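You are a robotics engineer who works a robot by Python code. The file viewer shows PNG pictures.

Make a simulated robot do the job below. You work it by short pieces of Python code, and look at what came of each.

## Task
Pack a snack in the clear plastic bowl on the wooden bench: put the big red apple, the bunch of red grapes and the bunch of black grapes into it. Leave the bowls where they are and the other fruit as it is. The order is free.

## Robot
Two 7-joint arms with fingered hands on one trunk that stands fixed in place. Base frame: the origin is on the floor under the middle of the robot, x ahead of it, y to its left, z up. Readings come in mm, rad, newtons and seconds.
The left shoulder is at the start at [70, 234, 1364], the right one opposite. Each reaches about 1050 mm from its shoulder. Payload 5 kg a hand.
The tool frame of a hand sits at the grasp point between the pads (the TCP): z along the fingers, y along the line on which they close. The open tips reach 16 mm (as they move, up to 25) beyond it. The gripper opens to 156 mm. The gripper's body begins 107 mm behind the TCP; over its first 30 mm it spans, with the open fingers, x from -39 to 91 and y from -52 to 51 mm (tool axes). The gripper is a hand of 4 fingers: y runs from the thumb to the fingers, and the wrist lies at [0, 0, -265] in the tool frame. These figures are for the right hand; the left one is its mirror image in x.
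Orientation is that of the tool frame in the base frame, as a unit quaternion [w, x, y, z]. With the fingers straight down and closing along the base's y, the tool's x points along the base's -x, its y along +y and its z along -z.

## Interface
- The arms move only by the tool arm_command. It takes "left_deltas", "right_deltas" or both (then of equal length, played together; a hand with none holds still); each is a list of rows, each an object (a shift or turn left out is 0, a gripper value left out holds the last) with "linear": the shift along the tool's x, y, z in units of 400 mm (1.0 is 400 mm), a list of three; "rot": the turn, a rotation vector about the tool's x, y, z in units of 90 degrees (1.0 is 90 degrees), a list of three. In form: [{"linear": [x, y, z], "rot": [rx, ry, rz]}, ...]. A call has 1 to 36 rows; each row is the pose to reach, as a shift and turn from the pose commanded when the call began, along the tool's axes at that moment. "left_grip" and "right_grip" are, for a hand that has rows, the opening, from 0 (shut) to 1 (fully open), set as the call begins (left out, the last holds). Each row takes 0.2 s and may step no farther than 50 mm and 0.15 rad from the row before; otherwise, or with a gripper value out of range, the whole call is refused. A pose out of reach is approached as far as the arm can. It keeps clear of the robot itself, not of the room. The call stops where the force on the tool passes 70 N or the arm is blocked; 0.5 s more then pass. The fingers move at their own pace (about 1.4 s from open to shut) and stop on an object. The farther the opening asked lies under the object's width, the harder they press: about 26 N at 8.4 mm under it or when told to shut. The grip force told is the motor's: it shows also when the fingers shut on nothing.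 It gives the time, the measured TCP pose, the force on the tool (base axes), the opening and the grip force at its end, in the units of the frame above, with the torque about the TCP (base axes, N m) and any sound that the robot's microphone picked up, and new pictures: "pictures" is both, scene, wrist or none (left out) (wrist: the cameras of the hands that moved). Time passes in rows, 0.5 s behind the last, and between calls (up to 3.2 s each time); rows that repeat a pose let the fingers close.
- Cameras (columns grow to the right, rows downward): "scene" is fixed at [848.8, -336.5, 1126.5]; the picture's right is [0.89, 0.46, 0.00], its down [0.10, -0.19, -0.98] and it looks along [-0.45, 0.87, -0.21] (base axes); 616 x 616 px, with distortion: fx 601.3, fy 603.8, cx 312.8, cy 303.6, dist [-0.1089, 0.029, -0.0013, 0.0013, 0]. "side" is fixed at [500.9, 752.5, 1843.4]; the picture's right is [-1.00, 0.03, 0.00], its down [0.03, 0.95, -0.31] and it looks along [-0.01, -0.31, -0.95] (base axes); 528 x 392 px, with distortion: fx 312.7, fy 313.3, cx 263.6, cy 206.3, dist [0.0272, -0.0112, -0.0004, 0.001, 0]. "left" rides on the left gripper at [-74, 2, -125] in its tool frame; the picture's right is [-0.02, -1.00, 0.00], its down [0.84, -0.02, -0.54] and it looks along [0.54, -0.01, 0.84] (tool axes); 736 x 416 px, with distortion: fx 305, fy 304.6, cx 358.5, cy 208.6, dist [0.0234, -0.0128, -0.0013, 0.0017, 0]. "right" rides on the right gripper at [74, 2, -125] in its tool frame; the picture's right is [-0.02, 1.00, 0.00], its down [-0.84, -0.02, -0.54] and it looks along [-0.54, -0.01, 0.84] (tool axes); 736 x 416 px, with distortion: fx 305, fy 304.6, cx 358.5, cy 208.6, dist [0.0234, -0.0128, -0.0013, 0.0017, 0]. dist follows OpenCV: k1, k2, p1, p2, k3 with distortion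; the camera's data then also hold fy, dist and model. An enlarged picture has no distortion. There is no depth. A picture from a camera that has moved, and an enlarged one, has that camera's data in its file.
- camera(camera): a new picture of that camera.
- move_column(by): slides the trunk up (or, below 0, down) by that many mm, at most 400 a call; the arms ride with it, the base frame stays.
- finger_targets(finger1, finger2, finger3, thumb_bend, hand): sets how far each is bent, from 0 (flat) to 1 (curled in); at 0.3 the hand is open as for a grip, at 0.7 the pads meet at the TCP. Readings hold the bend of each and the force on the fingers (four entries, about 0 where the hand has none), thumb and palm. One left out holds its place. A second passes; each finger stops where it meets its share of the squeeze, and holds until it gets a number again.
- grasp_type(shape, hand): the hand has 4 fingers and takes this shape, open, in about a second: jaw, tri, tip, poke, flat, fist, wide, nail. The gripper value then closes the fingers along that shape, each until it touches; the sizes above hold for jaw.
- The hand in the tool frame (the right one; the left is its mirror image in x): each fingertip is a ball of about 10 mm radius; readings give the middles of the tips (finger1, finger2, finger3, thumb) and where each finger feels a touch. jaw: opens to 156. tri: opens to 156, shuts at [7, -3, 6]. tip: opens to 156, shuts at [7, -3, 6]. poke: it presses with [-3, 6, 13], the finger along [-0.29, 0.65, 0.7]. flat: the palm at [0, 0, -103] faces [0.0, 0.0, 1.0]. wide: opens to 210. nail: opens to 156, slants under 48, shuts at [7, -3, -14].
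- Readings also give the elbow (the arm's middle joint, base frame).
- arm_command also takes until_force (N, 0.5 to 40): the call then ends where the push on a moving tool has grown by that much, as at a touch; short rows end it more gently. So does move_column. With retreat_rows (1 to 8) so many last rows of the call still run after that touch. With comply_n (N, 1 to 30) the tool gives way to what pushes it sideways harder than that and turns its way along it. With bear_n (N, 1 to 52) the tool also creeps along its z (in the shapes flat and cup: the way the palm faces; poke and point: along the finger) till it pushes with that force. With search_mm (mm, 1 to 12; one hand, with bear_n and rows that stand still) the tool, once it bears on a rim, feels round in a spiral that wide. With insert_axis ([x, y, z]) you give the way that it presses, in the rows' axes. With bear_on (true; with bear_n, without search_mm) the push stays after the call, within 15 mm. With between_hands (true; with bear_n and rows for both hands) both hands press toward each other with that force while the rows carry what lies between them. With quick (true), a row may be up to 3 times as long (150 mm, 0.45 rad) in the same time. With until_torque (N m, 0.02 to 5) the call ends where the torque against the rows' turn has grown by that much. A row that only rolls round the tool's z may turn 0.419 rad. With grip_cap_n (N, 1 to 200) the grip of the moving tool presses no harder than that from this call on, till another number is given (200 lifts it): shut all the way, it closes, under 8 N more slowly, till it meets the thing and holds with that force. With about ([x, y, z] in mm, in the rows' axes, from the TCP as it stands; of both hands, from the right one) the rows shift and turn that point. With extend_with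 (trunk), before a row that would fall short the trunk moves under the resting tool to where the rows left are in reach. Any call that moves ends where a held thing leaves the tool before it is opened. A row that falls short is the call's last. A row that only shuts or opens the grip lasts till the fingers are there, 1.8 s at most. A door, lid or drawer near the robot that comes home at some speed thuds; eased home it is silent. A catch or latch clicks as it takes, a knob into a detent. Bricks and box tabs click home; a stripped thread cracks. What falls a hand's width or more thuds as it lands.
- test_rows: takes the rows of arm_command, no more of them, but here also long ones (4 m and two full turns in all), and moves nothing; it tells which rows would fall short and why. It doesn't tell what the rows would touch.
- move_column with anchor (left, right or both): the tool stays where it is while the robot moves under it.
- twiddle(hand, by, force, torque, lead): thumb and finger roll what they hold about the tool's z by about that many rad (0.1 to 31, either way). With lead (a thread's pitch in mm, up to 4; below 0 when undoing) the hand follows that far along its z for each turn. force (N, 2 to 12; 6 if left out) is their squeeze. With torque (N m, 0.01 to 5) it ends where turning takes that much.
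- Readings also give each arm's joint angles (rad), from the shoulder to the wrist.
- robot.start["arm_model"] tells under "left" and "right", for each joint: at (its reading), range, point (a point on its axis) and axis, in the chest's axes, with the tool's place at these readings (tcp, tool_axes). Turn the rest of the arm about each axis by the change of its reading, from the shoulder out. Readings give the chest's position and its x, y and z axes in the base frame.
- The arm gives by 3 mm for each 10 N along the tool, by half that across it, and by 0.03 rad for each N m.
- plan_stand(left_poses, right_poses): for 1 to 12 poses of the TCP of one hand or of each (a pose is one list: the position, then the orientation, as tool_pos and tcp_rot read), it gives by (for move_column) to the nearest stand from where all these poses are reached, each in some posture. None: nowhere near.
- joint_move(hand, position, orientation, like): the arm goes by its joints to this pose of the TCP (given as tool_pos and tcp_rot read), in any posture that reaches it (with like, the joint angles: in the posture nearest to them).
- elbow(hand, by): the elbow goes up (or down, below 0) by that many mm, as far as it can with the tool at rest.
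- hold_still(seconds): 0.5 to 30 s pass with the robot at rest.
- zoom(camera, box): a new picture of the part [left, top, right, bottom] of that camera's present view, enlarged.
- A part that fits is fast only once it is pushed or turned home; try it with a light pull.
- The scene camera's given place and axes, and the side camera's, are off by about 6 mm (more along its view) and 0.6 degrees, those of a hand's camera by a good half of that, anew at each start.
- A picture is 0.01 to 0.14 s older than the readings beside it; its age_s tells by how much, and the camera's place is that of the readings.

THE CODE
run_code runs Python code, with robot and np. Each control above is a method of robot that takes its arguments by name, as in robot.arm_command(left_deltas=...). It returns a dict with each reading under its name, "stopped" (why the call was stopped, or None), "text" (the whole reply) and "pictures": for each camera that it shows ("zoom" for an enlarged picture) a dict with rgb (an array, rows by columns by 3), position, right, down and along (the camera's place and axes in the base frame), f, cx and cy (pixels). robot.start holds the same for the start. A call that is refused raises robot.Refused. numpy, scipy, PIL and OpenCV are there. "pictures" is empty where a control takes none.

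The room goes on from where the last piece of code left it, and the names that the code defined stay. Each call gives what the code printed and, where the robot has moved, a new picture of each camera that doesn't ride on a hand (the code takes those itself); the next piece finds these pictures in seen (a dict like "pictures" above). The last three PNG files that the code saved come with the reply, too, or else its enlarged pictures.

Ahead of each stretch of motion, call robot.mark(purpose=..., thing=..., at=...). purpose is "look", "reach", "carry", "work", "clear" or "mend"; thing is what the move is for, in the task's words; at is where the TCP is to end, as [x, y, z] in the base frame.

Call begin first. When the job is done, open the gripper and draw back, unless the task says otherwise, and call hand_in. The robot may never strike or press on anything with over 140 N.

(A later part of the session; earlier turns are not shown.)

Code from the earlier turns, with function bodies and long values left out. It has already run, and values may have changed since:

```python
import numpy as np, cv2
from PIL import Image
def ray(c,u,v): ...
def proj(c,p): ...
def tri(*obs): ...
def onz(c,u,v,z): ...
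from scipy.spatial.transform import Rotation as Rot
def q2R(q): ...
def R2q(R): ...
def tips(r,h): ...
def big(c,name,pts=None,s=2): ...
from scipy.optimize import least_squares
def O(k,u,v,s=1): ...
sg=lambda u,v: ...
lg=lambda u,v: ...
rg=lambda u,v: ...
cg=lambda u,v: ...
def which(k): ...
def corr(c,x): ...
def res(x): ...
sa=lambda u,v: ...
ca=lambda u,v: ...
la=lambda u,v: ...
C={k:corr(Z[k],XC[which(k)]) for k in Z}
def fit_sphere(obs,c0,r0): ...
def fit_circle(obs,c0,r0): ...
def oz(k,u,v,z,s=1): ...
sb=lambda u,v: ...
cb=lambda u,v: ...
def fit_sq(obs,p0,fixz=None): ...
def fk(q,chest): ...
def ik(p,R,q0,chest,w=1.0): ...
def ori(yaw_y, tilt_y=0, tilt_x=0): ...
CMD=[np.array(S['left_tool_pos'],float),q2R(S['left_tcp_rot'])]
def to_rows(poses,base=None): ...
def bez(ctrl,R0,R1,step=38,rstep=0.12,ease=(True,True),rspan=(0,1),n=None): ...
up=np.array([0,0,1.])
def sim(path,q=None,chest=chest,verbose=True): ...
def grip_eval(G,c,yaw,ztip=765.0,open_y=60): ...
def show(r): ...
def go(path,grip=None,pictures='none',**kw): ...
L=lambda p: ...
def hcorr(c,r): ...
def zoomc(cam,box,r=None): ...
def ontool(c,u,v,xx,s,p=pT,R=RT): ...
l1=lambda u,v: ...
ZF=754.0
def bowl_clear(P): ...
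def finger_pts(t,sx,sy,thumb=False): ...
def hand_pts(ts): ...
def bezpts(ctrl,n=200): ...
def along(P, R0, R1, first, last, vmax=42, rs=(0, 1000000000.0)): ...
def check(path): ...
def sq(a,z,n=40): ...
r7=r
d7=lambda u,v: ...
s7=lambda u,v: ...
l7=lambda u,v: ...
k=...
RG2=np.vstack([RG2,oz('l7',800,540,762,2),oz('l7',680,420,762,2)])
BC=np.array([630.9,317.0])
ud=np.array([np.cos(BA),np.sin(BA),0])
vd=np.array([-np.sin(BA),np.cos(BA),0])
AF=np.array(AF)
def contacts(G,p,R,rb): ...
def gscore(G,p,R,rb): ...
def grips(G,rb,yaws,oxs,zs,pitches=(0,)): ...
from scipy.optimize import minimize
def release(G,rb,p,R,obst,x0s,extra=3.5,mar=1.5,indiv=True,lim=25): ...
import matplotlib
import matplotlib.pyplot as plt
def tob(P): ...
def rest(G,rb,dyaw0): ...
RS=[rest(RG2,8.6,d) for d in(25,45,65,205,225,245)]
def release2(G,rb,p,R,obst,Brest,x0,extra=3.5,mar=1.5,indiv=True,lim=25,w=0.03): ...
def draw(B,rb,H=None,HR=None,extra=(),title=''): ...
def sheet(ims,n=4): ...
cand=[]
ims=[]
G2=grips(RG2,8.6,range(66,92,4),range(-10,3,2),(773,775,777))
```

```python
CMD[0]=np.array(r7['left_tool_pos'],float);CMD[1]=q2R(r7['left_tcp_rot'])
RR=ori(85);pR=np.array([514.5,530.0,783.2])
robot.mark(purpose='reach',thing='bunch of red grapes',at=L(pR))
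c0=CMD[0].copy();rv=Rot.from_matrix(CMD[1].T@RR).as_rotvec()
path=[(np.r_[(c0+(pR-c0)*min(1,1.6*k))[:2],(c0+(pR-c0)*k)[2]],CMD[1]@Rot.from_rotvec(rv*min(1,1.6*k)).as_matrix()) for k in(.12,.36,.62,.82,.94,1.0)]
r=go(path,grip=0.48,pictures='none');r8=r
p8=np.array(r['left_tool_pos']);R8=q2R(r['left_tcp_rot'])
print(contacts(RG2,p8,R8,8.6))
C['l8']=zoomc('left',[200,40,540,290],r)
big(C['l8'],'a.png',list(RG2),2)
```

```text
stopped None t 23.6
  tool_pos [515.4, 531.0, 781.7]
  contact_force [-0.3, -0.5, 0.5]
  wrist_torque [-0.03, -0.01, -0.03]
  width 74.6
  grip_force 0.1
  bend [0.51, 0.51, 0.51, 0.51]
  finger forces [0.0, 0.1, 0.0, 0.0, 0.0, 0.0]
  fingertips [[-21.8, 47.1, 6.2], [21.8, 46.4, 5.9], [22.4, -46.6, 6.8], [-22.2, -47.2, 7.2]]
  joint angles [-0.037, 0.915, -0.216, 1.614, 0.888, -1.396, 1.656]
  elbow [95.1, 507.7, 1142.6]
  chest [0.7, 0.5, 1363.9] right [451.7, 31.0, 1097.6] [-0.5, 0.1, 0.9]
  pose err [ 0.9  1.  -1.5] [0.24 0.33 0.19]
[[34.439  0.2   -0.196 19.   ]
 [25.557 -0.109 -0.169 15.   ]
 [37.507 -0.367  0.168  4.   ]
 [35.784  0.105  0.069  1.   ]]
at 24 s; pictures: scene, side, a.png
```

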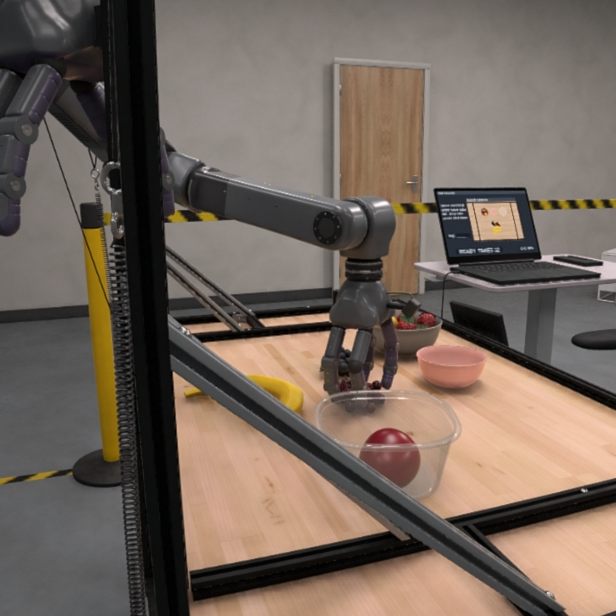

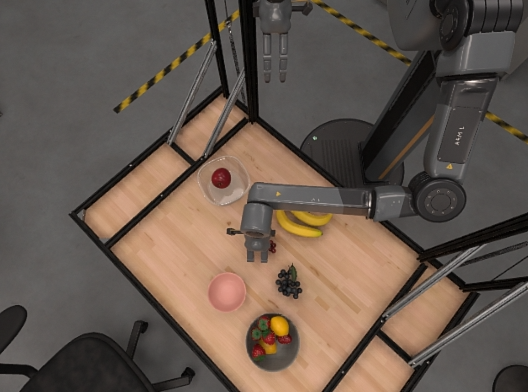

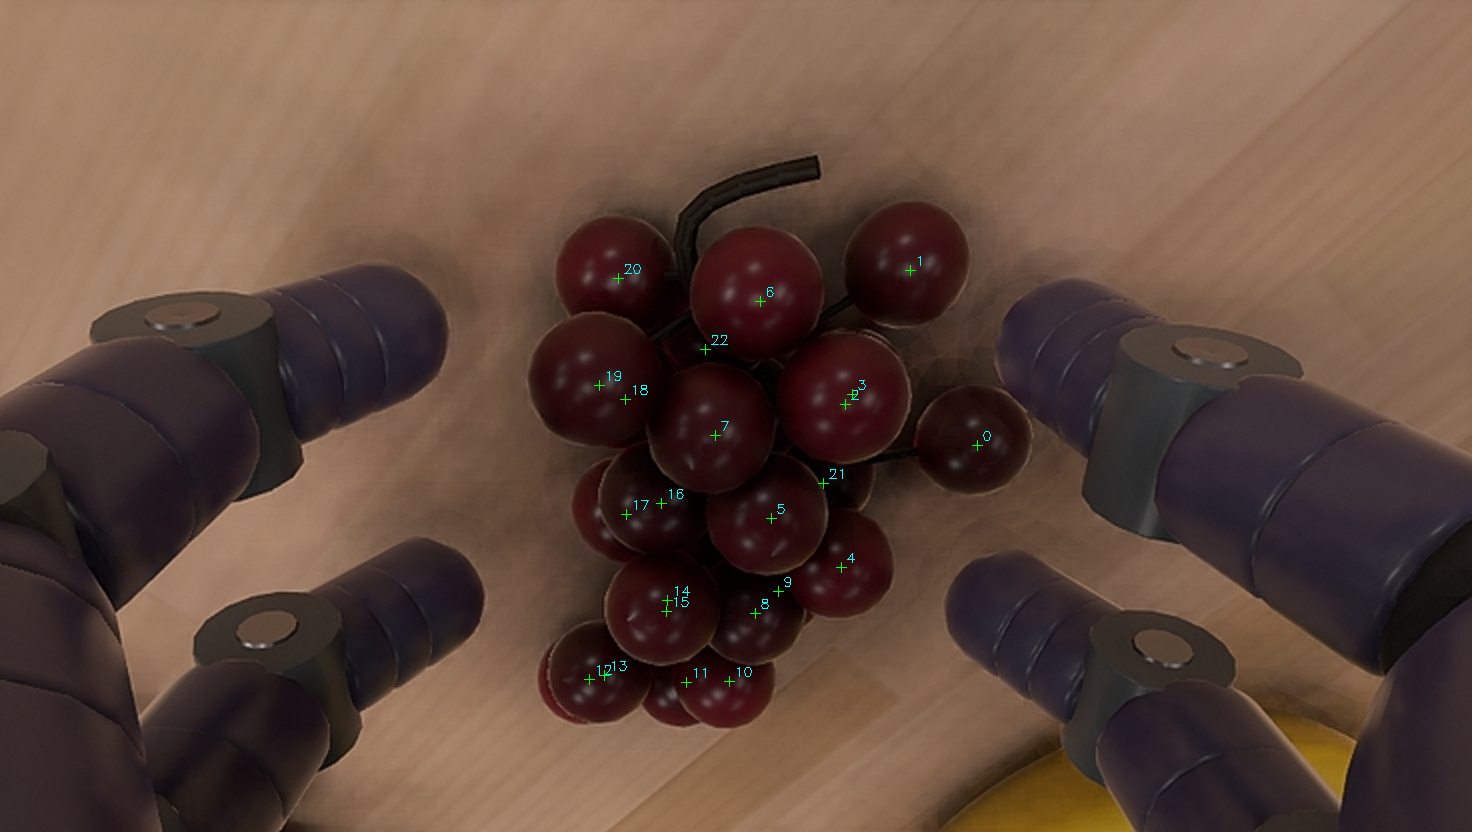

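```python
tgt=CMD[0]+np.array([-0.8,-0.5,1.0])
r=go([(tgt,CMD[1].copy())]*9,grip=0.0,grip_cap_n=8,pictures='none');r9=r
C['l9']=zoomc('left',[200,40,540,290],r)
big(C['l9'],'a.png',list(RG2),2)
```

```text
stopped None t 25.8
  tool_pos [513.0, 530.6, 783.3]
  contact_force [-0.5, -0.4, -1.3]
  wrist_torque [0.02, -0.03, -0.01]
  width 43.5
  grip_force 7.7
  bend [0.57, 0.62, 0.59, 0.59]
  finger forces [6.6, 6.0, 5.7, 0.1, 6.3, 0.0]
  fingertips [[-21.7, 34.1, 5.2], [22.0, 25.0, 5.7], [22.3, -32.3, 6.8], [-22.7, -31.1, 6.1]]
  joint angles [-0.045, 0.918, -0.209, 1.627, 0.89, -1.398, 1.662]
  elbow [89.1, 507.9, 1143.8]
  chest [0.8, 0.6, 1363.9] right [451.8, 31.1, 1097.6] [1.1, 0.0, 0.2]
  >> left_touch: [[-20.9, 27.3, 4.7], [22.0, 18.1, 5.2], [18.6, -25.2, 7.7], [-20.0, -24.2, 5.1]]
  pose err [-0.7  1.1 -0.9] [0.24 0.33 0.19]
at 26 s; pictures: scene, side, a.png
```

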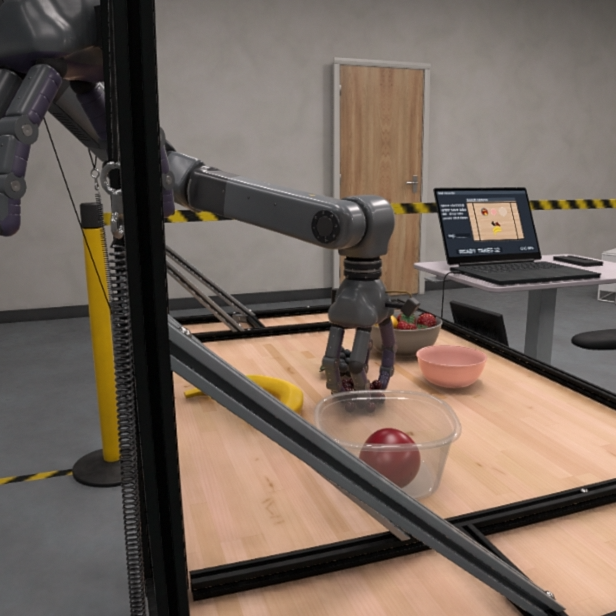

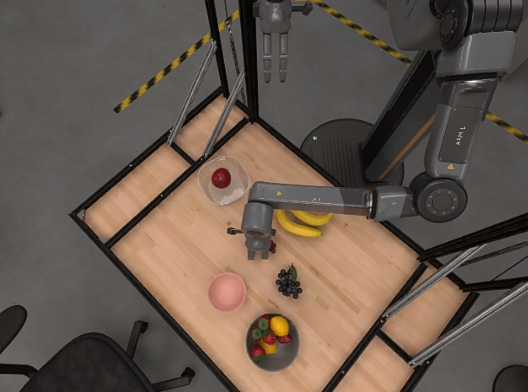

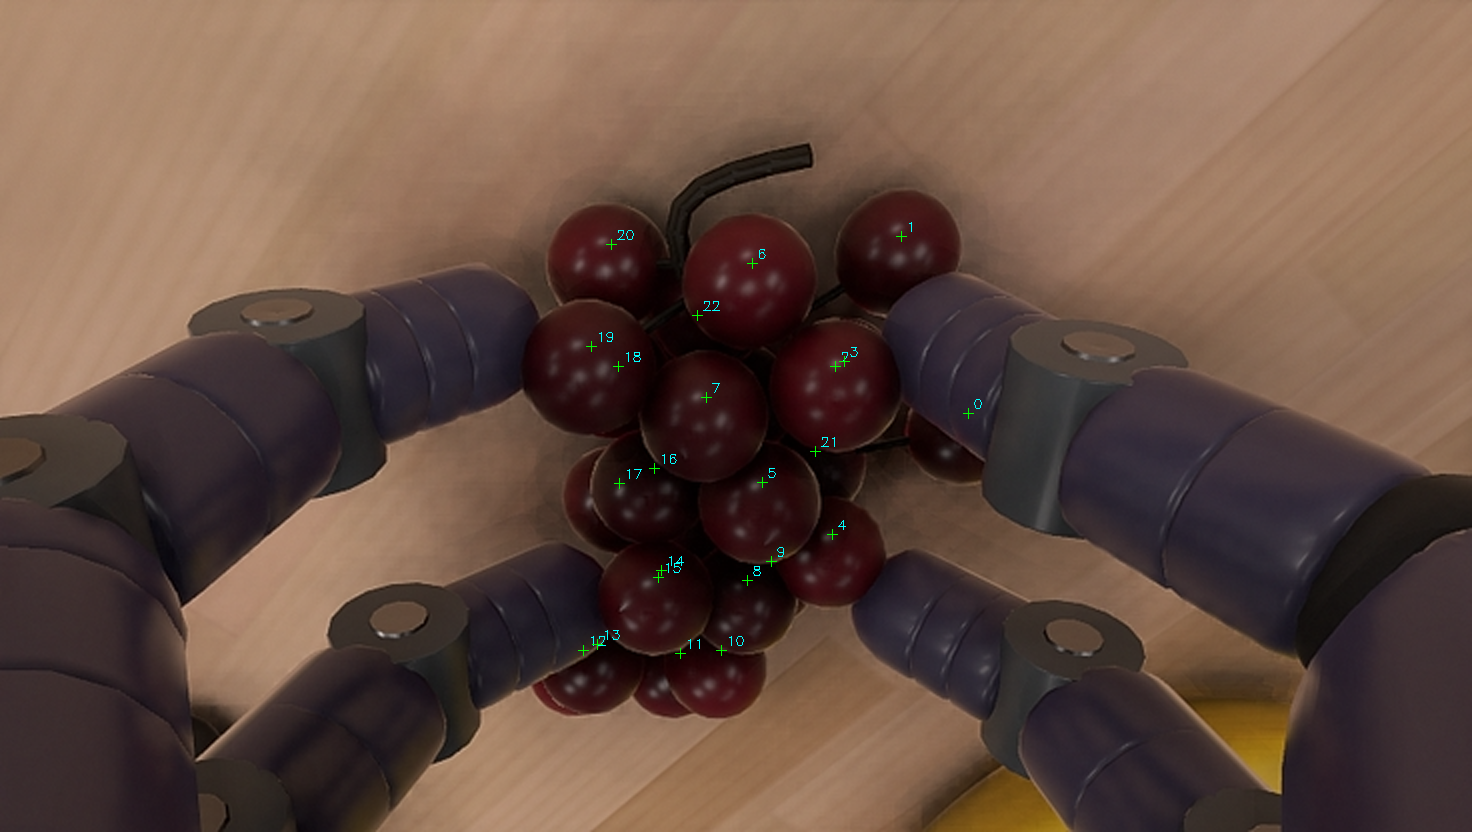

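```python
p9=np.array(r9['left_tool_pos']);R9=q2R(r9['left_tcp_rot'])
GtR=(RG2-p9)@R9+np.array([2.8,0.3,0])
def release3(Gt,rb,ts,obst,Brest,x0,mar=2.5,lim=25,w=0.02,wl=0.0,yr=45):
    HP,HR=hand_pts(ts)
    def pose(x): return np.r_[BC,0]+x[0]*ud+x[1]*vd+x[2]*up,ori(x[3],x[4],x[5])
    OC=np.array([o[0] for o in obst]);OR=np.array([o[1] for o in obst])
    def cons(x):
        pp,RRr=pose(x);H=pp+HP@RRr.T;B=pp+Gt@RRr.T
        return np.concatenate([bowl_clear(H)-HR-mar,bowl_clear(B)-rb-1,(np.linalg.norm(H[:,None]-OC,axis=2)-OR).min(1)-HR-.5,(np.linalg.norm(B[:,None]-OC,axis=2)-OR).min(1)-rb])
    def obj(x):
        pp,RRr=pose(x);B=pp+Gt@RRr.T;return (1-wl)*B[:,2].mean()+wl*(-3*np.log(np.exp(-(B[:,2]-780)/3).sum()))+w*np.mean(np.sum((B-Brest)[:,:2]**2,1))
    s=minimize(obj,x0,constraints={'type':'ineq','fun':cons},method='SLSQP',bounds=[(-40,40),(-40,55),(760,900),(x0[3]-yr,x0[3]+yr),(-lim,lim),(-lim,lim)],options={'maxiter':100})
    pp,RRr=pose(s.x);B=pp+Gt@RRr.T
    return dict(x=s.x,com=B[:,2].mean(),low=B[:,2].min()-rb,rms=np.sqrt(np.mean(np.sum((B-Brest)[:,:2]**2,1))),ok=cons(s.x).min(),B=B,H=pp+HP@RRr.T,HR=HR,ts=ts,p=pp,R=RRr)
ims=[];cand=[]
for ts in([40]*4,[39,31,40,37]):
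  for a,y0 in((RS[0],130),(RS[4],310)):
    for w,wl,lim in((.02,0,25),(.01,.5,35),(.004,.6,45)):
        o=release3(GtR,8.6,ts,[(AF[:3],37)],a[2],[0,30,850,y0,-15,0],w=w,wl=wl,lim=lim);cand.append(o)
        print(len(ims),ts,o['x'].round(),'com',round(o['com']),'low',round(o['low']),'rms',round(o['rms']),round(o['ok'],1))
        ims.append(draw(o['B'],8.6,o['H'],o['HR'],[(a[2],(190,240,190))],str(len(ims))))
sheet(ims)
```

```text
0 [40, 40, 40, 40] [  6.  38. 845. 146. -20.   0.] com 827 low 795 rms 9 -0.0
1 [40, 40, 40, 40] [  7.  34. 841. 162. -35.   3.] com 823 low 781 rms 16 0.0
2 [40, 40, 40, 40] [ 11.  24. 840. 175.  31.  -9.] com 830 low 794 rms 27 -0.0
3 [40, 40, 40, 40] [-21.  19. 838. 314.   4.  -1.] com 823 low 803 rms 4 -0.0
4 [40, 40, 40, 40] [ -7.  22. 841. 348. -35.  19.] com 824 low 777 rms 18 -0.0
5 [40, 40, 40, 40] [ -8.  22. 840. 355. -38.  21.] com 824 low 774 rms 20 -0.0
6 [39, 31, 40, 37] [  2.  35. 846. 129. -21.   2.] com 828 low 794 rms 6 -0.0
7 [39, 31, 40, 37] [  6.  32. 804. 175. -35. -24.] com 787 low 748 rms 23 -10.4
8 [39, 31, 40, 37] [  4.  31. 817. 175. -45. -23.] com 801 low 757 rms 23 -0.0
9 [39, 31, 40, 37] [-23.  20. 835. 313.   7.   2.] com 820 low 797 rms 5 -0.0
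10 [39, 31, 40, 37] [ -8.  20. 840. 344. -35.  18.] com 824 low 776 rms 16 -0.0
11 [39, 31, 40, 37] [-11.  20. 840. 355. -40.  22.] com 824 low 773 rms 21 0.0
at 26 s; pictures: a.png
```

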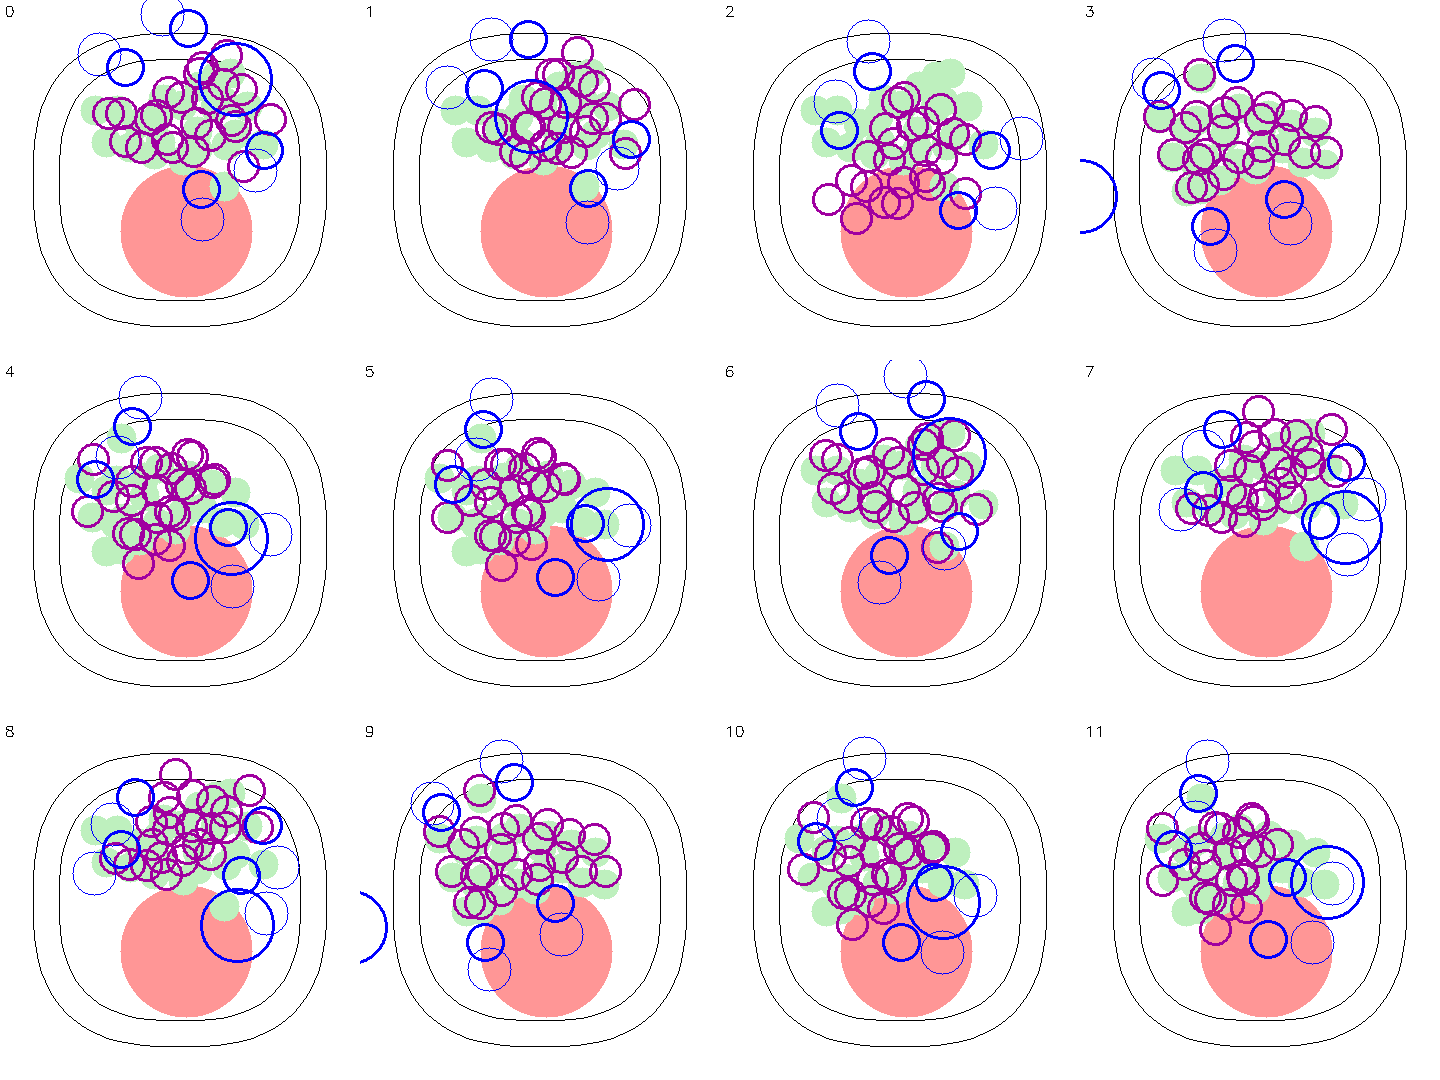

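```python
o=release3(GtR,8.6,[40]*4,[(AF[:3],37)],RS[0][2],[0,30,850,127,-15,0],w=.02,lim=25,yr=8)
print(o['x'].round(1),o['com'],o['low'],o['rms'],o['ok'])
pRel,RRel=o['p'],o['R']
over=pRel+up*30
c0=CMD[0].copy();a1=c0+up*35
P=np.vstack([bezpts([c0,a1]),bezpts([a1,a1+up*75,a1+[35,-55,115],over+[-12,20,65],over])[1:]])
path=along(P,CMD[1],RRel,[4,10,18],[22,10],vmax=30,rs=(30,8))
check(path)
HP,HR=hand_pts([34,25,32,31])
print([(round(float((bowl_clear(p+HP@R.T)-HR).min())),round(float((bowl_clear(p+GtR@R.T)-8.6).min())),round(float((p+GtR@R.T)[:,2].min()-8.6))) for p,R in path])
q,E=sim(path+[(pRel,RRel)],q=r9['left_joint angles'])
print(robot.test_rows(left_deltas=to_rows(path+[(pRel,RRel)]))['text'])
```

```text
[  5.5  34.2 846.8 135.  -15.7   0. ] 829.2300657657873 799.9327125844441 2.736027257817075 2.420387346546704e-06
rows 14 max step 28.0 max turn 0.11
[(-224, -227, 754), (-222, -225, 764), (-217, -221, 782), (-7, -211, 809), (17, 0, 834), (37, 19, 853), (51, 32, 866), (60, 40, 874), (65, 44, 878), (65, 42, 876), (60, 36, 870), (47, 24, 856), (37, 21, 839), (32, 22, 830)]
n 15 err 0.0 q [ 0.2    0.585 -0.449  1.742  0.354 -1.568  2.815] 
 post d [146. 143. 138. 130. 128. 132. 142. 157. 176. 197. 219. 240. 252. 256.
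 256.]
every row is in reach
left fingertips at the last pose, as now bent (base frame): [[615.0, 392.0, 847.0], [591.0, 356.0, 835.0], [632.0, 316.0, 834.0], [661.0, 347.0, 847.0]]
at 26 s; pictures: scene, side
```

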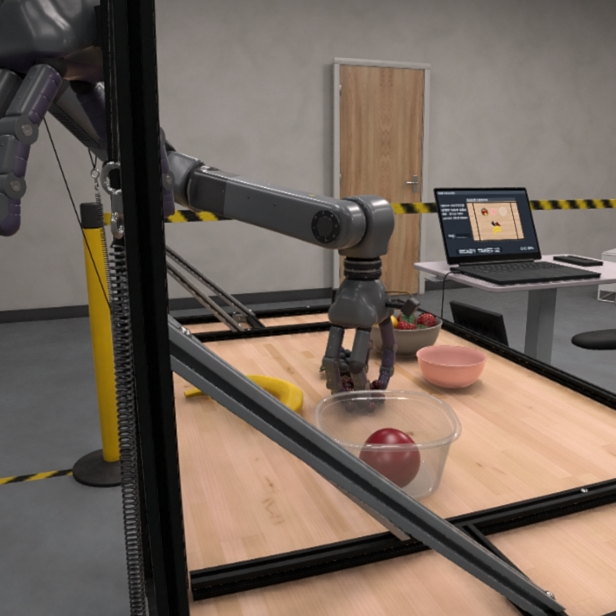

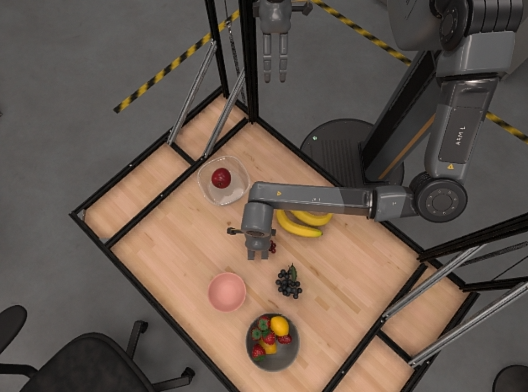

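```python
robot.mark(purpose='carry',thing='bunch of red grapes',at=L(pRel))
r=go(path,pictures='wrist');r10=r
p10=np.array(r['left_tool_pos']);R10=q2R(r['left_tcp_rot'])
C['l10']=hcorr(r['pictures']['left'],r);C['s10']=zoomc('scene',[290,310,490,510])
big(C['l10'],'a.png',list(p10+GtR@R10.T)+[AF[:3]]+list(sq(88,833,16)),2);big(C['s10'],'b.png',list(p10+GtR@R10.T),1.5)
```

```text
stopped None t 29.1
  tool_pos [621.8, 351.3, 874.6]
  contact_force [-0.3, -0.2, -0.9]
  wrist_torque [0.0, 0.01, 0.01]
  width 43.4
  grip_force 7.8
  bend [0.57, 0.62, 0.59, 0.59]
  finger forces [6.5, 5.8, 5.6, 0.1, 6.3, 0.1]
  fingertips [[-21.7, 34.1, 5.2], [22.0, 25.0, 5.7], [22.3, -32.3, 6.8], [-22.7, -31.1, 6.1]]
  joint angles [0.209, 0.597, -0.428, 1.798, 0.374, -1.632, 2.815]
  elbow [159.4, 422.7, 1079.8]
  chest [-0.4, -0.1, 1364.0] right [451.6, 30.9, 1097.8] [-0.4, -0.1, 0.3]
  >> left_touch: [[-21.2, 27.9, 5.4], [21.8, 17.5, 5.0], [18.0, -25.8, 7.9], [-20.0, -24.4, 5.8]]
  pose err [-0.3  0.8 -2.2] [0.06 0.15 0.13]
at 29 s; pictures: scene, side, a.png, b.png
```

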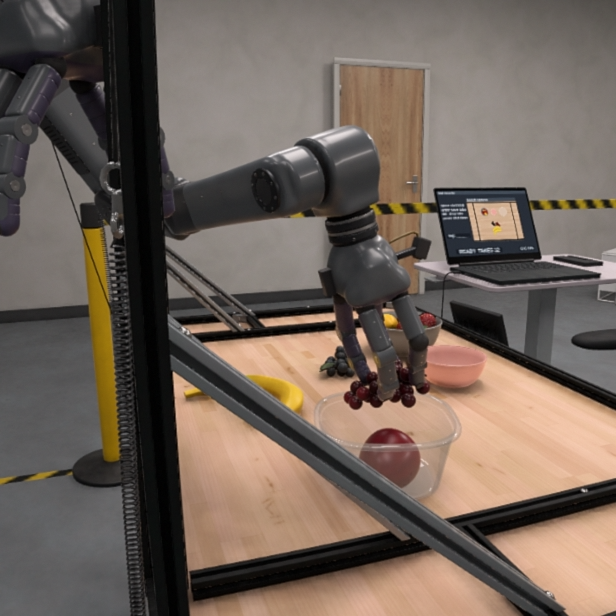

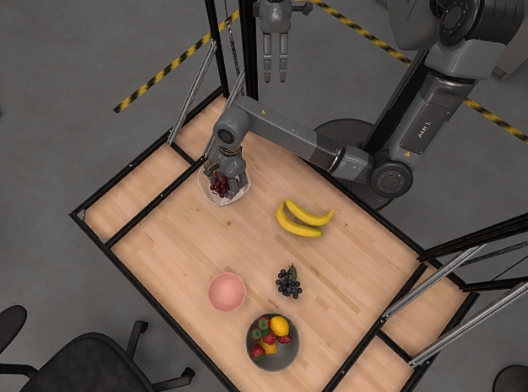

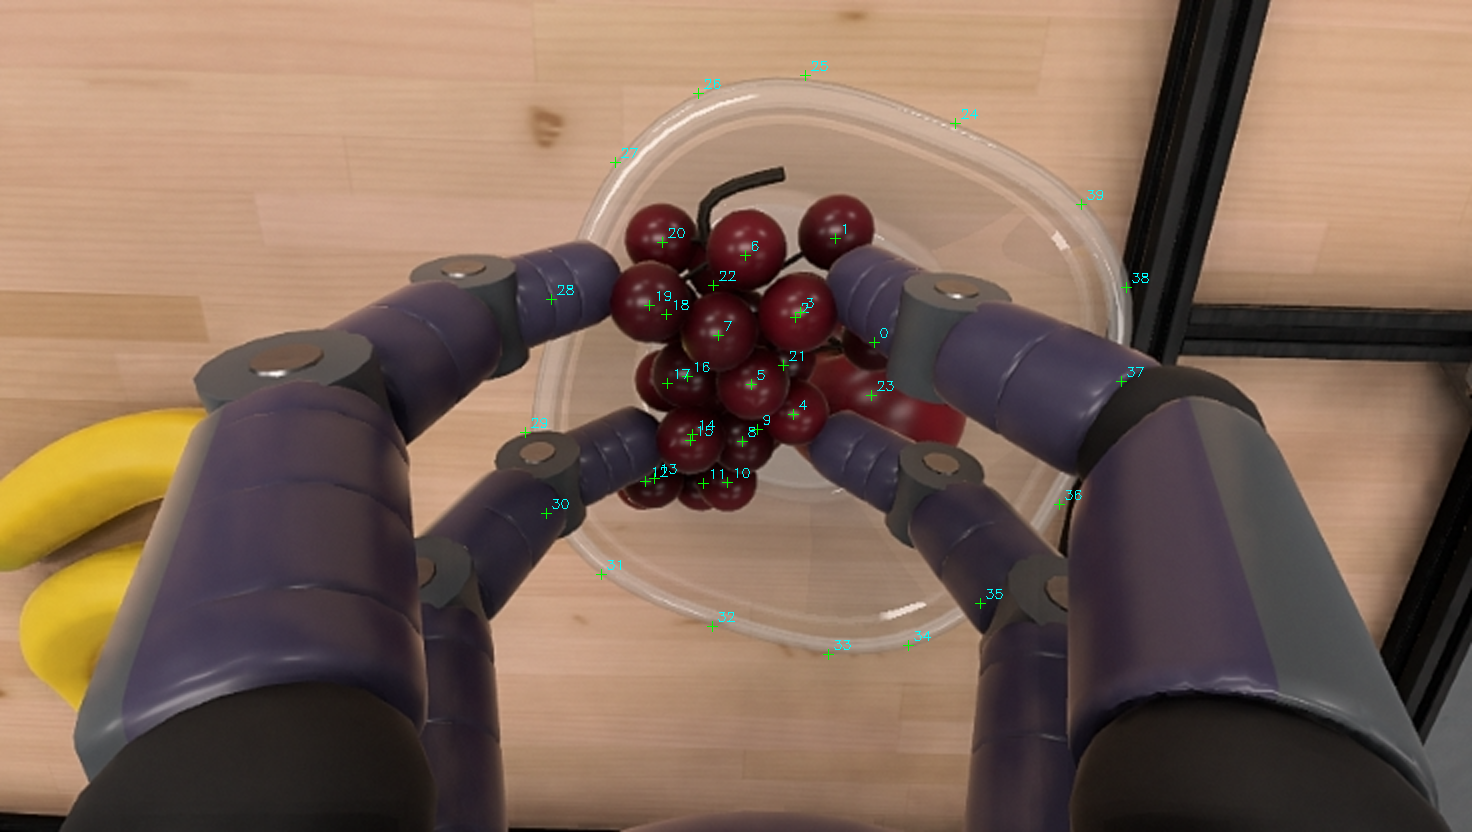

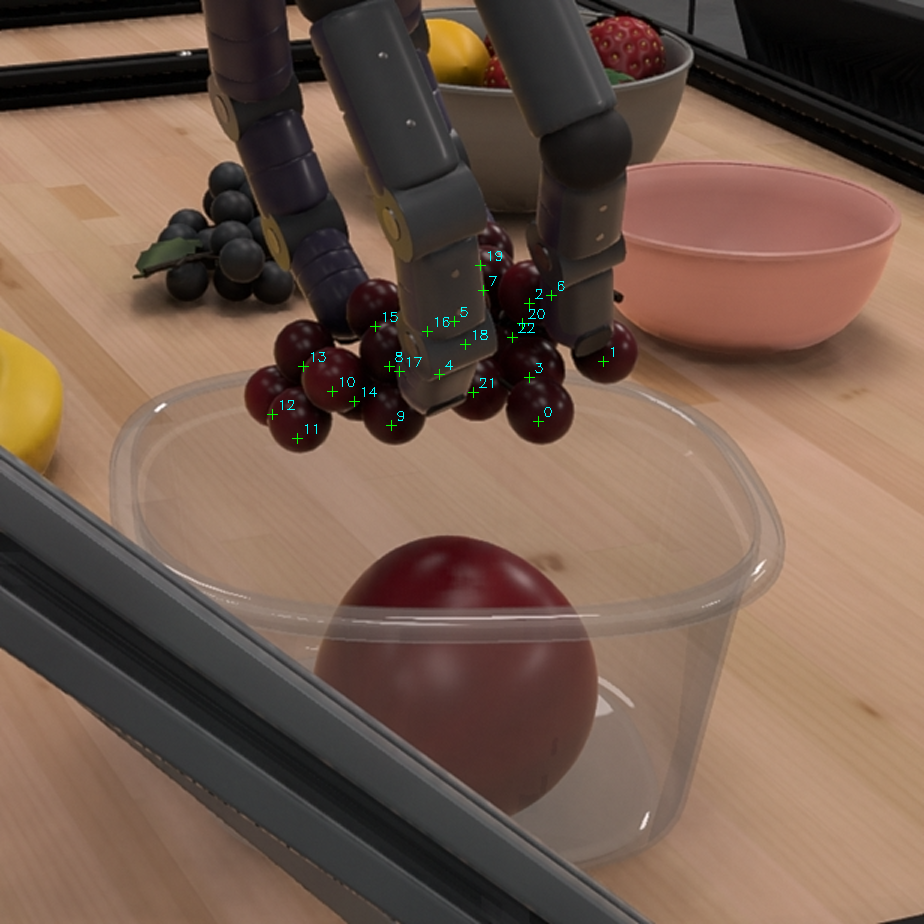

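```python
o=release3(GtR,8.6,[39.5]*4,[(AF[:3],36)],RS[0][2],[3,34,846,132,-18,0],w=.01,lim=22,yr=4,mar=2.0)
print(o['x'].round(1),o['com'],o['low'],o['rms'],o['ok'])
pRel,RRel=o['p'],o['R']
c0=CMD[0].copy();rv=Rot.from_matrix(CMD[1].T@RRel).as_rotvec()
path=[(c0+(pRel-c0)*k,CMD[1]@Rot.from_rotvec(rv*min(1,1.3*k)).as_matrix()) for k in(.2,.5,.78,.93,1.0)]
robot.mark(purpose='carry',thing='bunch of red grapes',at=L(pRel))
r=go(path,pictures='none');r11=r
p11=np.array(r['left_tool_pos']);R11=q2R(r['left_tcp_rot'])
C['s11']=zoomc('scene',[290,330,490,530]);C['l11']=hcorr(robot.camera(camera='left')['pictures']['left'],r)
big(C['l11'],'a.png',None,2);big(C['s11'],'b.png',list(tips(r,'left')),1.5)
```

```text
[  3.6  26.8 844.3 132.9 -19.1   6.9] 826.934663413107 792.5614070313999 8.801847412805424 -6.243725465537864e-07
stopped None t 30.4
  tool_pos [623.4, 345.6, 843.0]
  contact_force [-0.1, 0.4, -0.2]
  wrist_torque [0.01, -0.02, -0.02]
  width 43.4
  grip_force 8.2
  bend [0.57, 0.62, 0.59, 0.59]
  finger forces [6.5, 6.1, 5.7, 0.0, 6.5, 0.0]
  fingertips [[-21.7, 34.1, 5.2], [22.0, 25.0, 5.7], [22.3, -32.3, 6.8], [-22.7, -31.1, 6.1]]
  joint angles [0.058, 0.51, -0.319, 1.817, 0.25, -1.438, 2.705]
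  elbow [118.7, 396.1, 1055.4]
  chest [-0.1, 0.8, 1362.5] right [451.7, 31.1, 1097.7] [-0.8, 0.2, -0.2]
  >> left_touch: [[-20.6, 27.4, 4.8], [21.5, 17.9, 5.0], [19.4, -26.0, 8.2], [-20.1, -24.1, 5.2]]
  pose err [ 0.1  2.7 -1.3] [0.11 0.01 0.43]
at 30 s; pictures: scene, side, a.png, b.png
```

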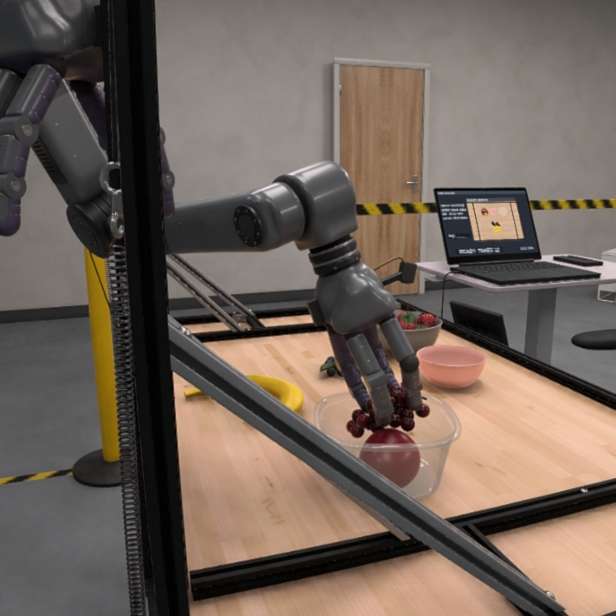

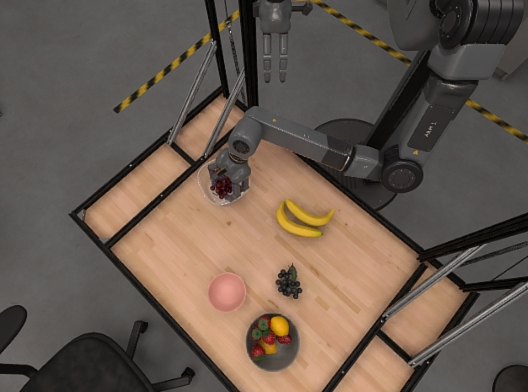

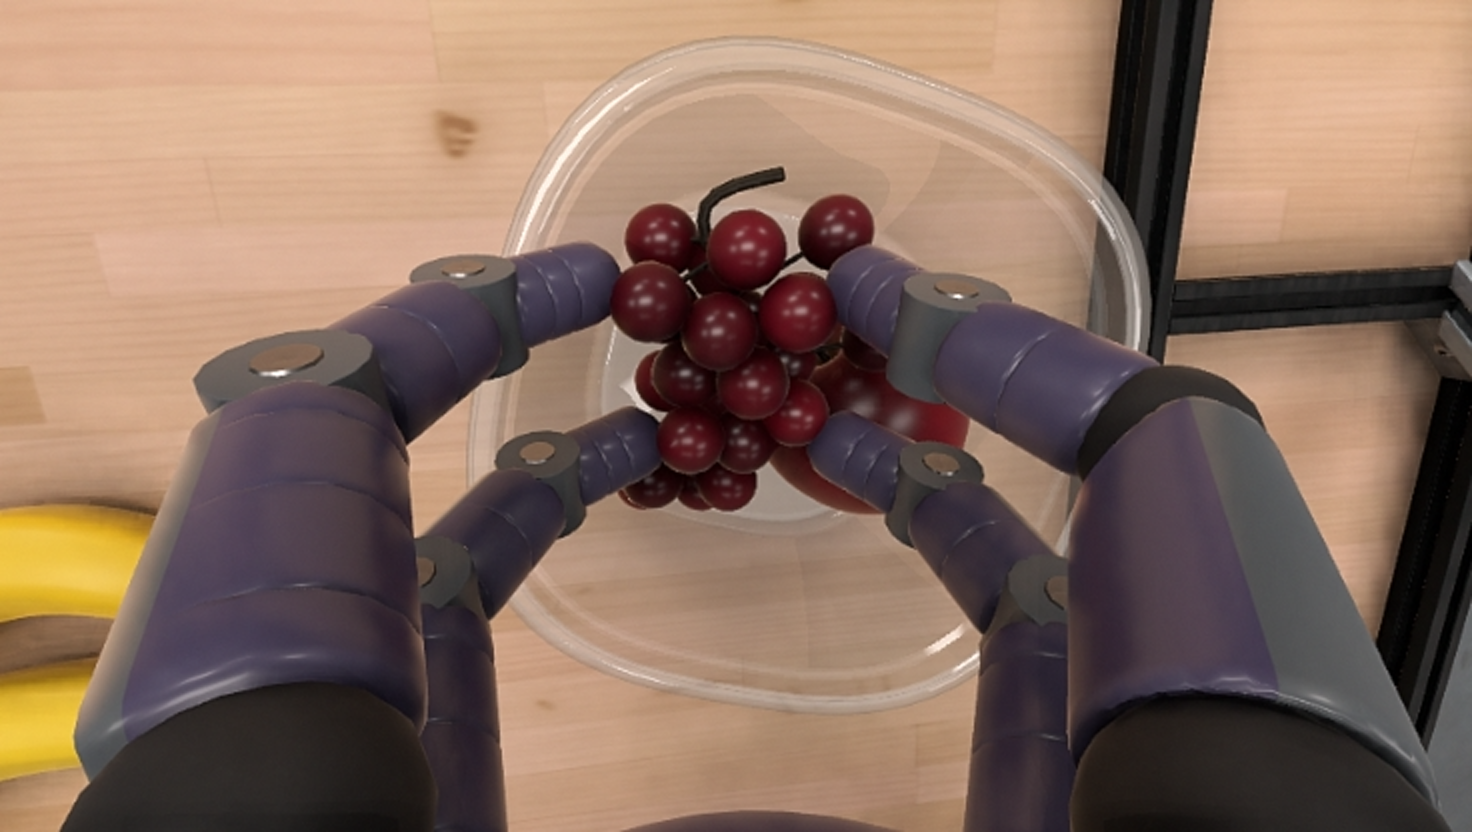

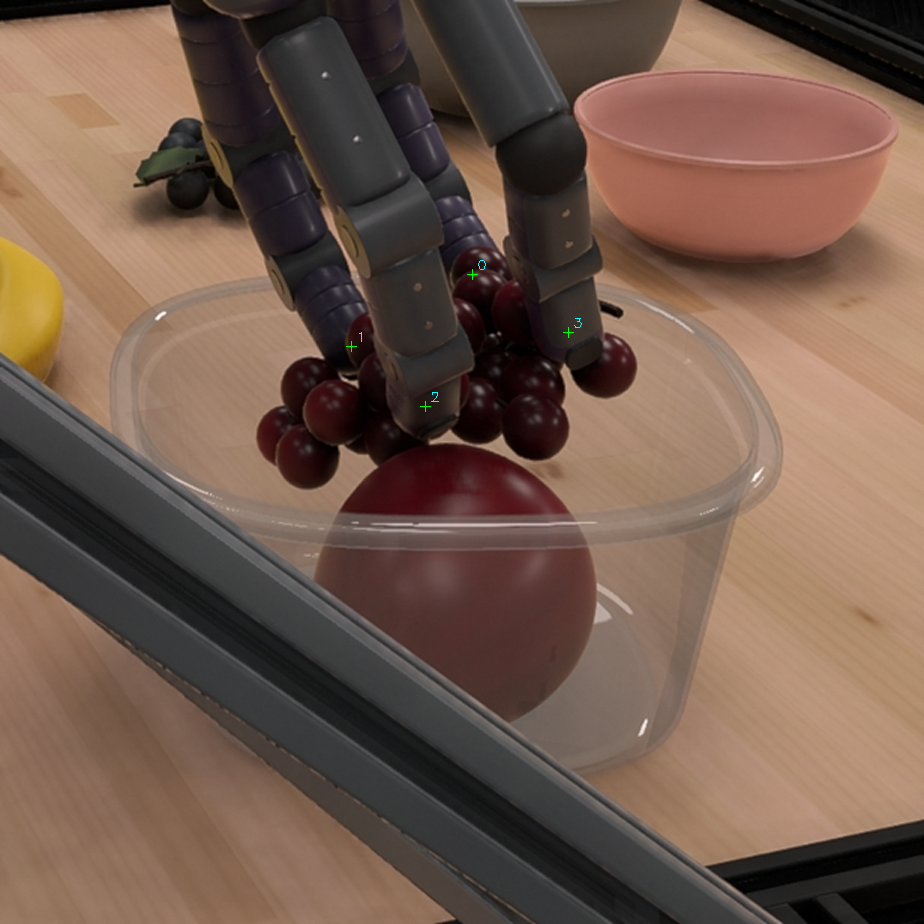

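```python
robot.mark(purpose='clear',thing='bunch of red grapes',at=L(p11))
r=go([(CMD[0].copy(),CMD[1].copy())]*2,grip=0.385,pictures='none');r12=r
print([l for l in r['text'].split('\n') if not l.startswith(('left_','right_'))])
C['s12']=zoomc('scene',[300,350,480,530]);C['l12']=hcorr(robot.camera(camera='left')['pictures']['left'],r)
big(C['l12'],'a.png',None,2);big(C['s12'],'b.png',None,1.5)
```

```text
stopped None t 31.8
  tool_pos [623.5, 345.0, 843.4]
  contact_force [0.1, -0.5, 2.6]
  wrist_torque [-0.04, 0.08, 0.04]
  width 60.9
  grip_force 0.2
  bend [0.54, 0.54, 0.55, 0.55]
  finger forces [0.1, 2.0, 1.0, 0.1, 0.0, 0.0]
  fingertips [[-22.2, 39.8, 5.9], [22.1, 39.8, 6.3], [21.8, -39.3, 6.4], [-22.9, -40.4, 5.6]]
  joint angles [0.061, 0.508, -0.321, 1.815, 0.25, -1.442, 2.705]
  elbow [119.1, 396.3, 1053.8]
  chest [-0.3, 0.5, 1362.5] right [451.6, 30.8, 1097.7] [0.2, -0.8, -0.1]
  >> left_touch: [-, [26.0, 59.7, -6.3], [27.6, -38.9, 17.4], -]
  pose err [ 0.2  2.1 -0.9] [0.11 0.01 0.43]
['time_s: 31.8', "left joints allow a turn about the tool's z of: [6.283, -0.873]", 'trunk travel left (down, up): [-750.0, 190.0]', 'chest position: [-0.3, 0.5, 1362.5]', 'chest axes: [[1.0, -0.0001, 0.0], [0.0001, 1.0, 0.0], [0.0, 0.0, 1.0]]']
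at 32 s; pictures: scene, side, a.png, b.png
```

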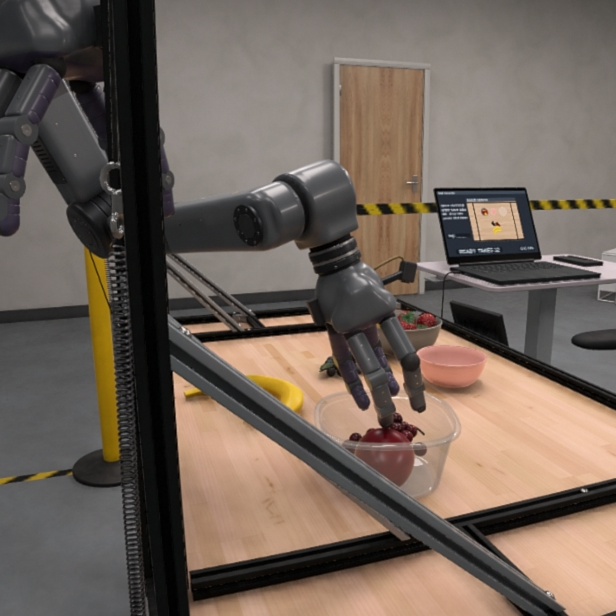

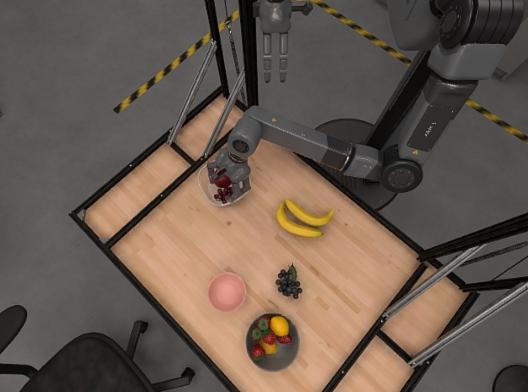

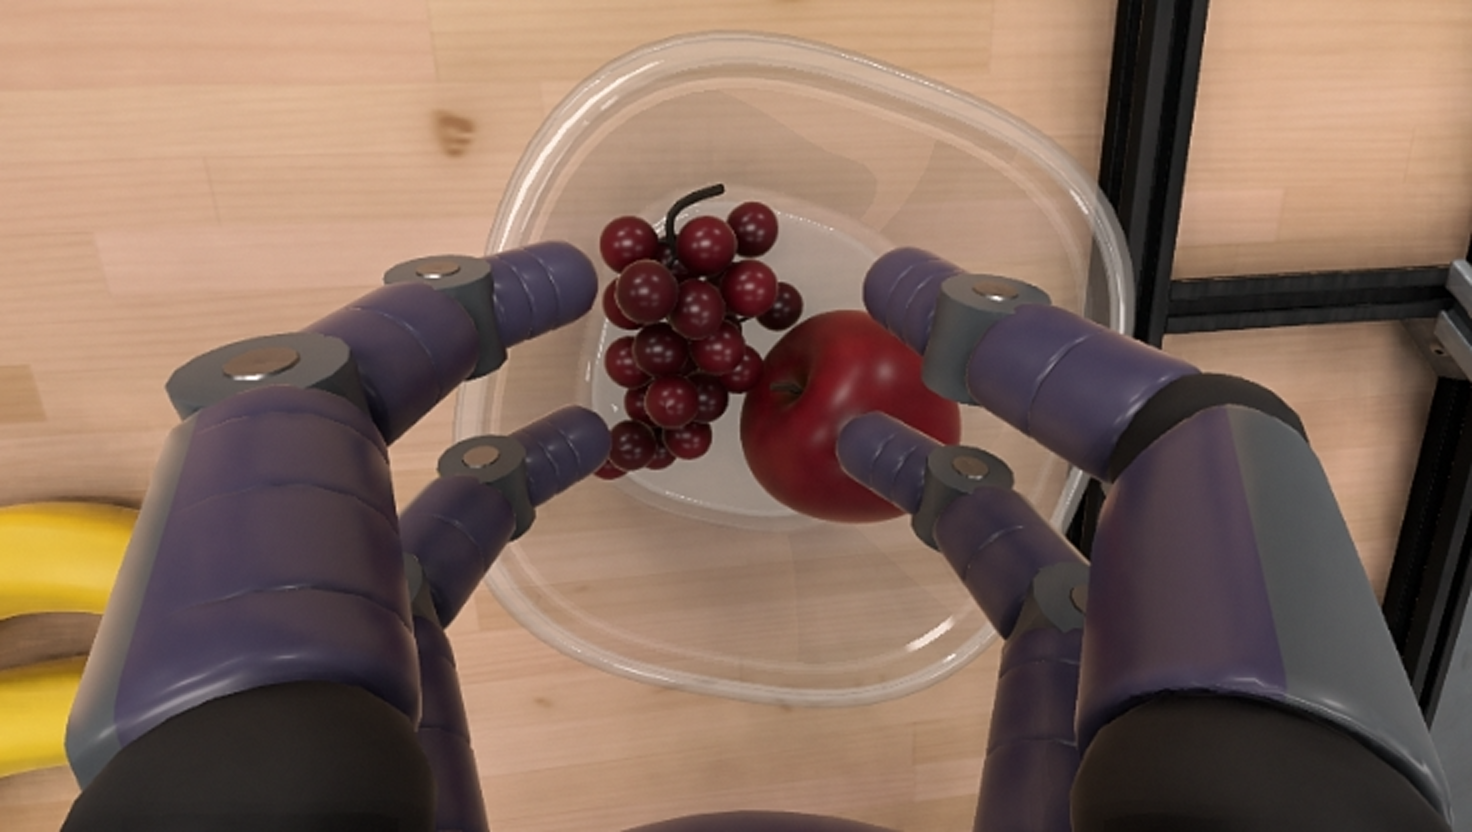

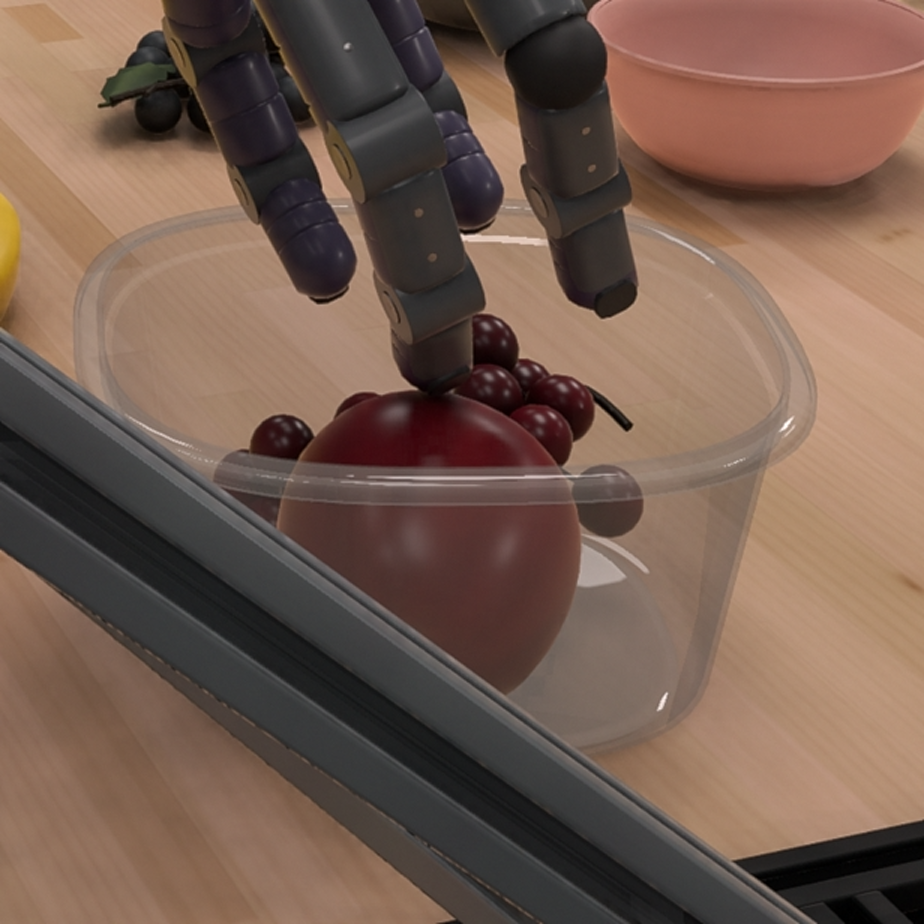

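```python
ob={20:(629,243),6:(707,244),1:(752,228),19:(645,291),2:(748,288),7:(696,308),0:(778,306),16:(661,349),5:(718,347),17:(630,361),4:(737,367),15:(671,401),8:(703,397),10:(686,436),13:(631,444)}
os_={19:(489,342),2:(540,435),7:(490,394),6:(560,406),1:(608,500),13:(281,443)}
G0=RG2-RG2.mean(0)
def fitpose(G0,obs,x0):
    def f(x):
        B=x[:3]+G0@Rot.from_rotvec(x[3:]).as_matrix().T;out=[]
        for c,s,dd in obs:
            for i,(u,v) in dd.items():
                o,d=ray(c,(u+.5)/s-.5,(v+.5)/s-.5);out+=list(np.cross(B[i]-o,d))
        return out
    s=least_squares(f,x0,loss='soft_l1');return s.x[:3]+G0@Rot.from_rotvec(s.x[3:]).as_matrix().T,s.x,np.abs(s.fun).max()
RB_,xr,e=fitpose(G0,[(C['l12'],2,ob),(C['s12'],1.5,os_)],[620,350,775,0,0,.9]);print(xr,e);print(tob(RB_).round())
l12=lambda u,v:O('l12',u,v,2);s12=lambda u,v:O('s12',u,v,1.5)
AF,e=fit_sphere([l12(*p) for p in[(845,310),(775,335),(741,420),(770,487),(855,522),(960,425)]]+[s12(*p) for p in[(430,391),(330,420),(278,530),(530,435),(581,560),(555,650),(510,693)]],AF[:3],37);print(AF,e)
f=fit_sq([l12(*p) for p in[(730,31),(600,68),(505,190),(456,420),(490,590),(620,672),(820,707),(965,665),(1133,290),(1080,165),(900,72)]]+[s12(*p) for p in[(74,320),(100,255),(200,210),(520,199),(650,222),(760,290),(817,400),(780,460),(600,497),(440,505),(280,495)]],[631,318,833,89,89,.42,2.7]);print(f)
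```

```text
[621.826 349.78  784.06    0.45   -0.182   0.818] 1.7302251731468345
[[ 28.   4. 766.]
 [ 49.  24. 780.]
 [ 30.  21. 797.]
 [ 28.  24. 777.]
 [  3.  13. 780.]
 [ 10.  25. 794.]
 [ 38.  38. 799.]
 [ 19.  36. 802.]
 [-10.  22. 783.]
 [-10.  23. 767.]
 [-26.  22. 777.]
 [-36.  31. 765.]
 [-43.  48. 772.]
 [-33.  42. 784.]
 [-20.  39. 774.]
 [-12.  34. 794.]
 [  3.  42. 791.]
 [ -6.  50. 781.]
 [ 14.  55. 787.]
 [ 20.  51. 809.]
 [ 31.  61. 792.]
 [ 13.  23. 774.]
 [ 27.  46. 788.]]
[640.4 293.  790.2  36.3] [ 0.5  1.1 -0.7 -1.4 -1.   0.6  0.3  1.8  0.6 -0.9 -1.5 -0.1  0.7]
(array([630.95, 319.03, 833.14,  86.92,  89.32,   0.48,   2.81]), array([ 0.9,  0. , -1. , -1.6, -1.1, -1.4, -0.3, -1.5, -1.4, -0.1,  0.1,
        1. ,  1. ,  2.5,  1.6,  0.9, -0.6, -0.6,  0.6,  0.4,  1.2,  1.2]))
at 32 s; pictures: none, as the robot has not moved
```

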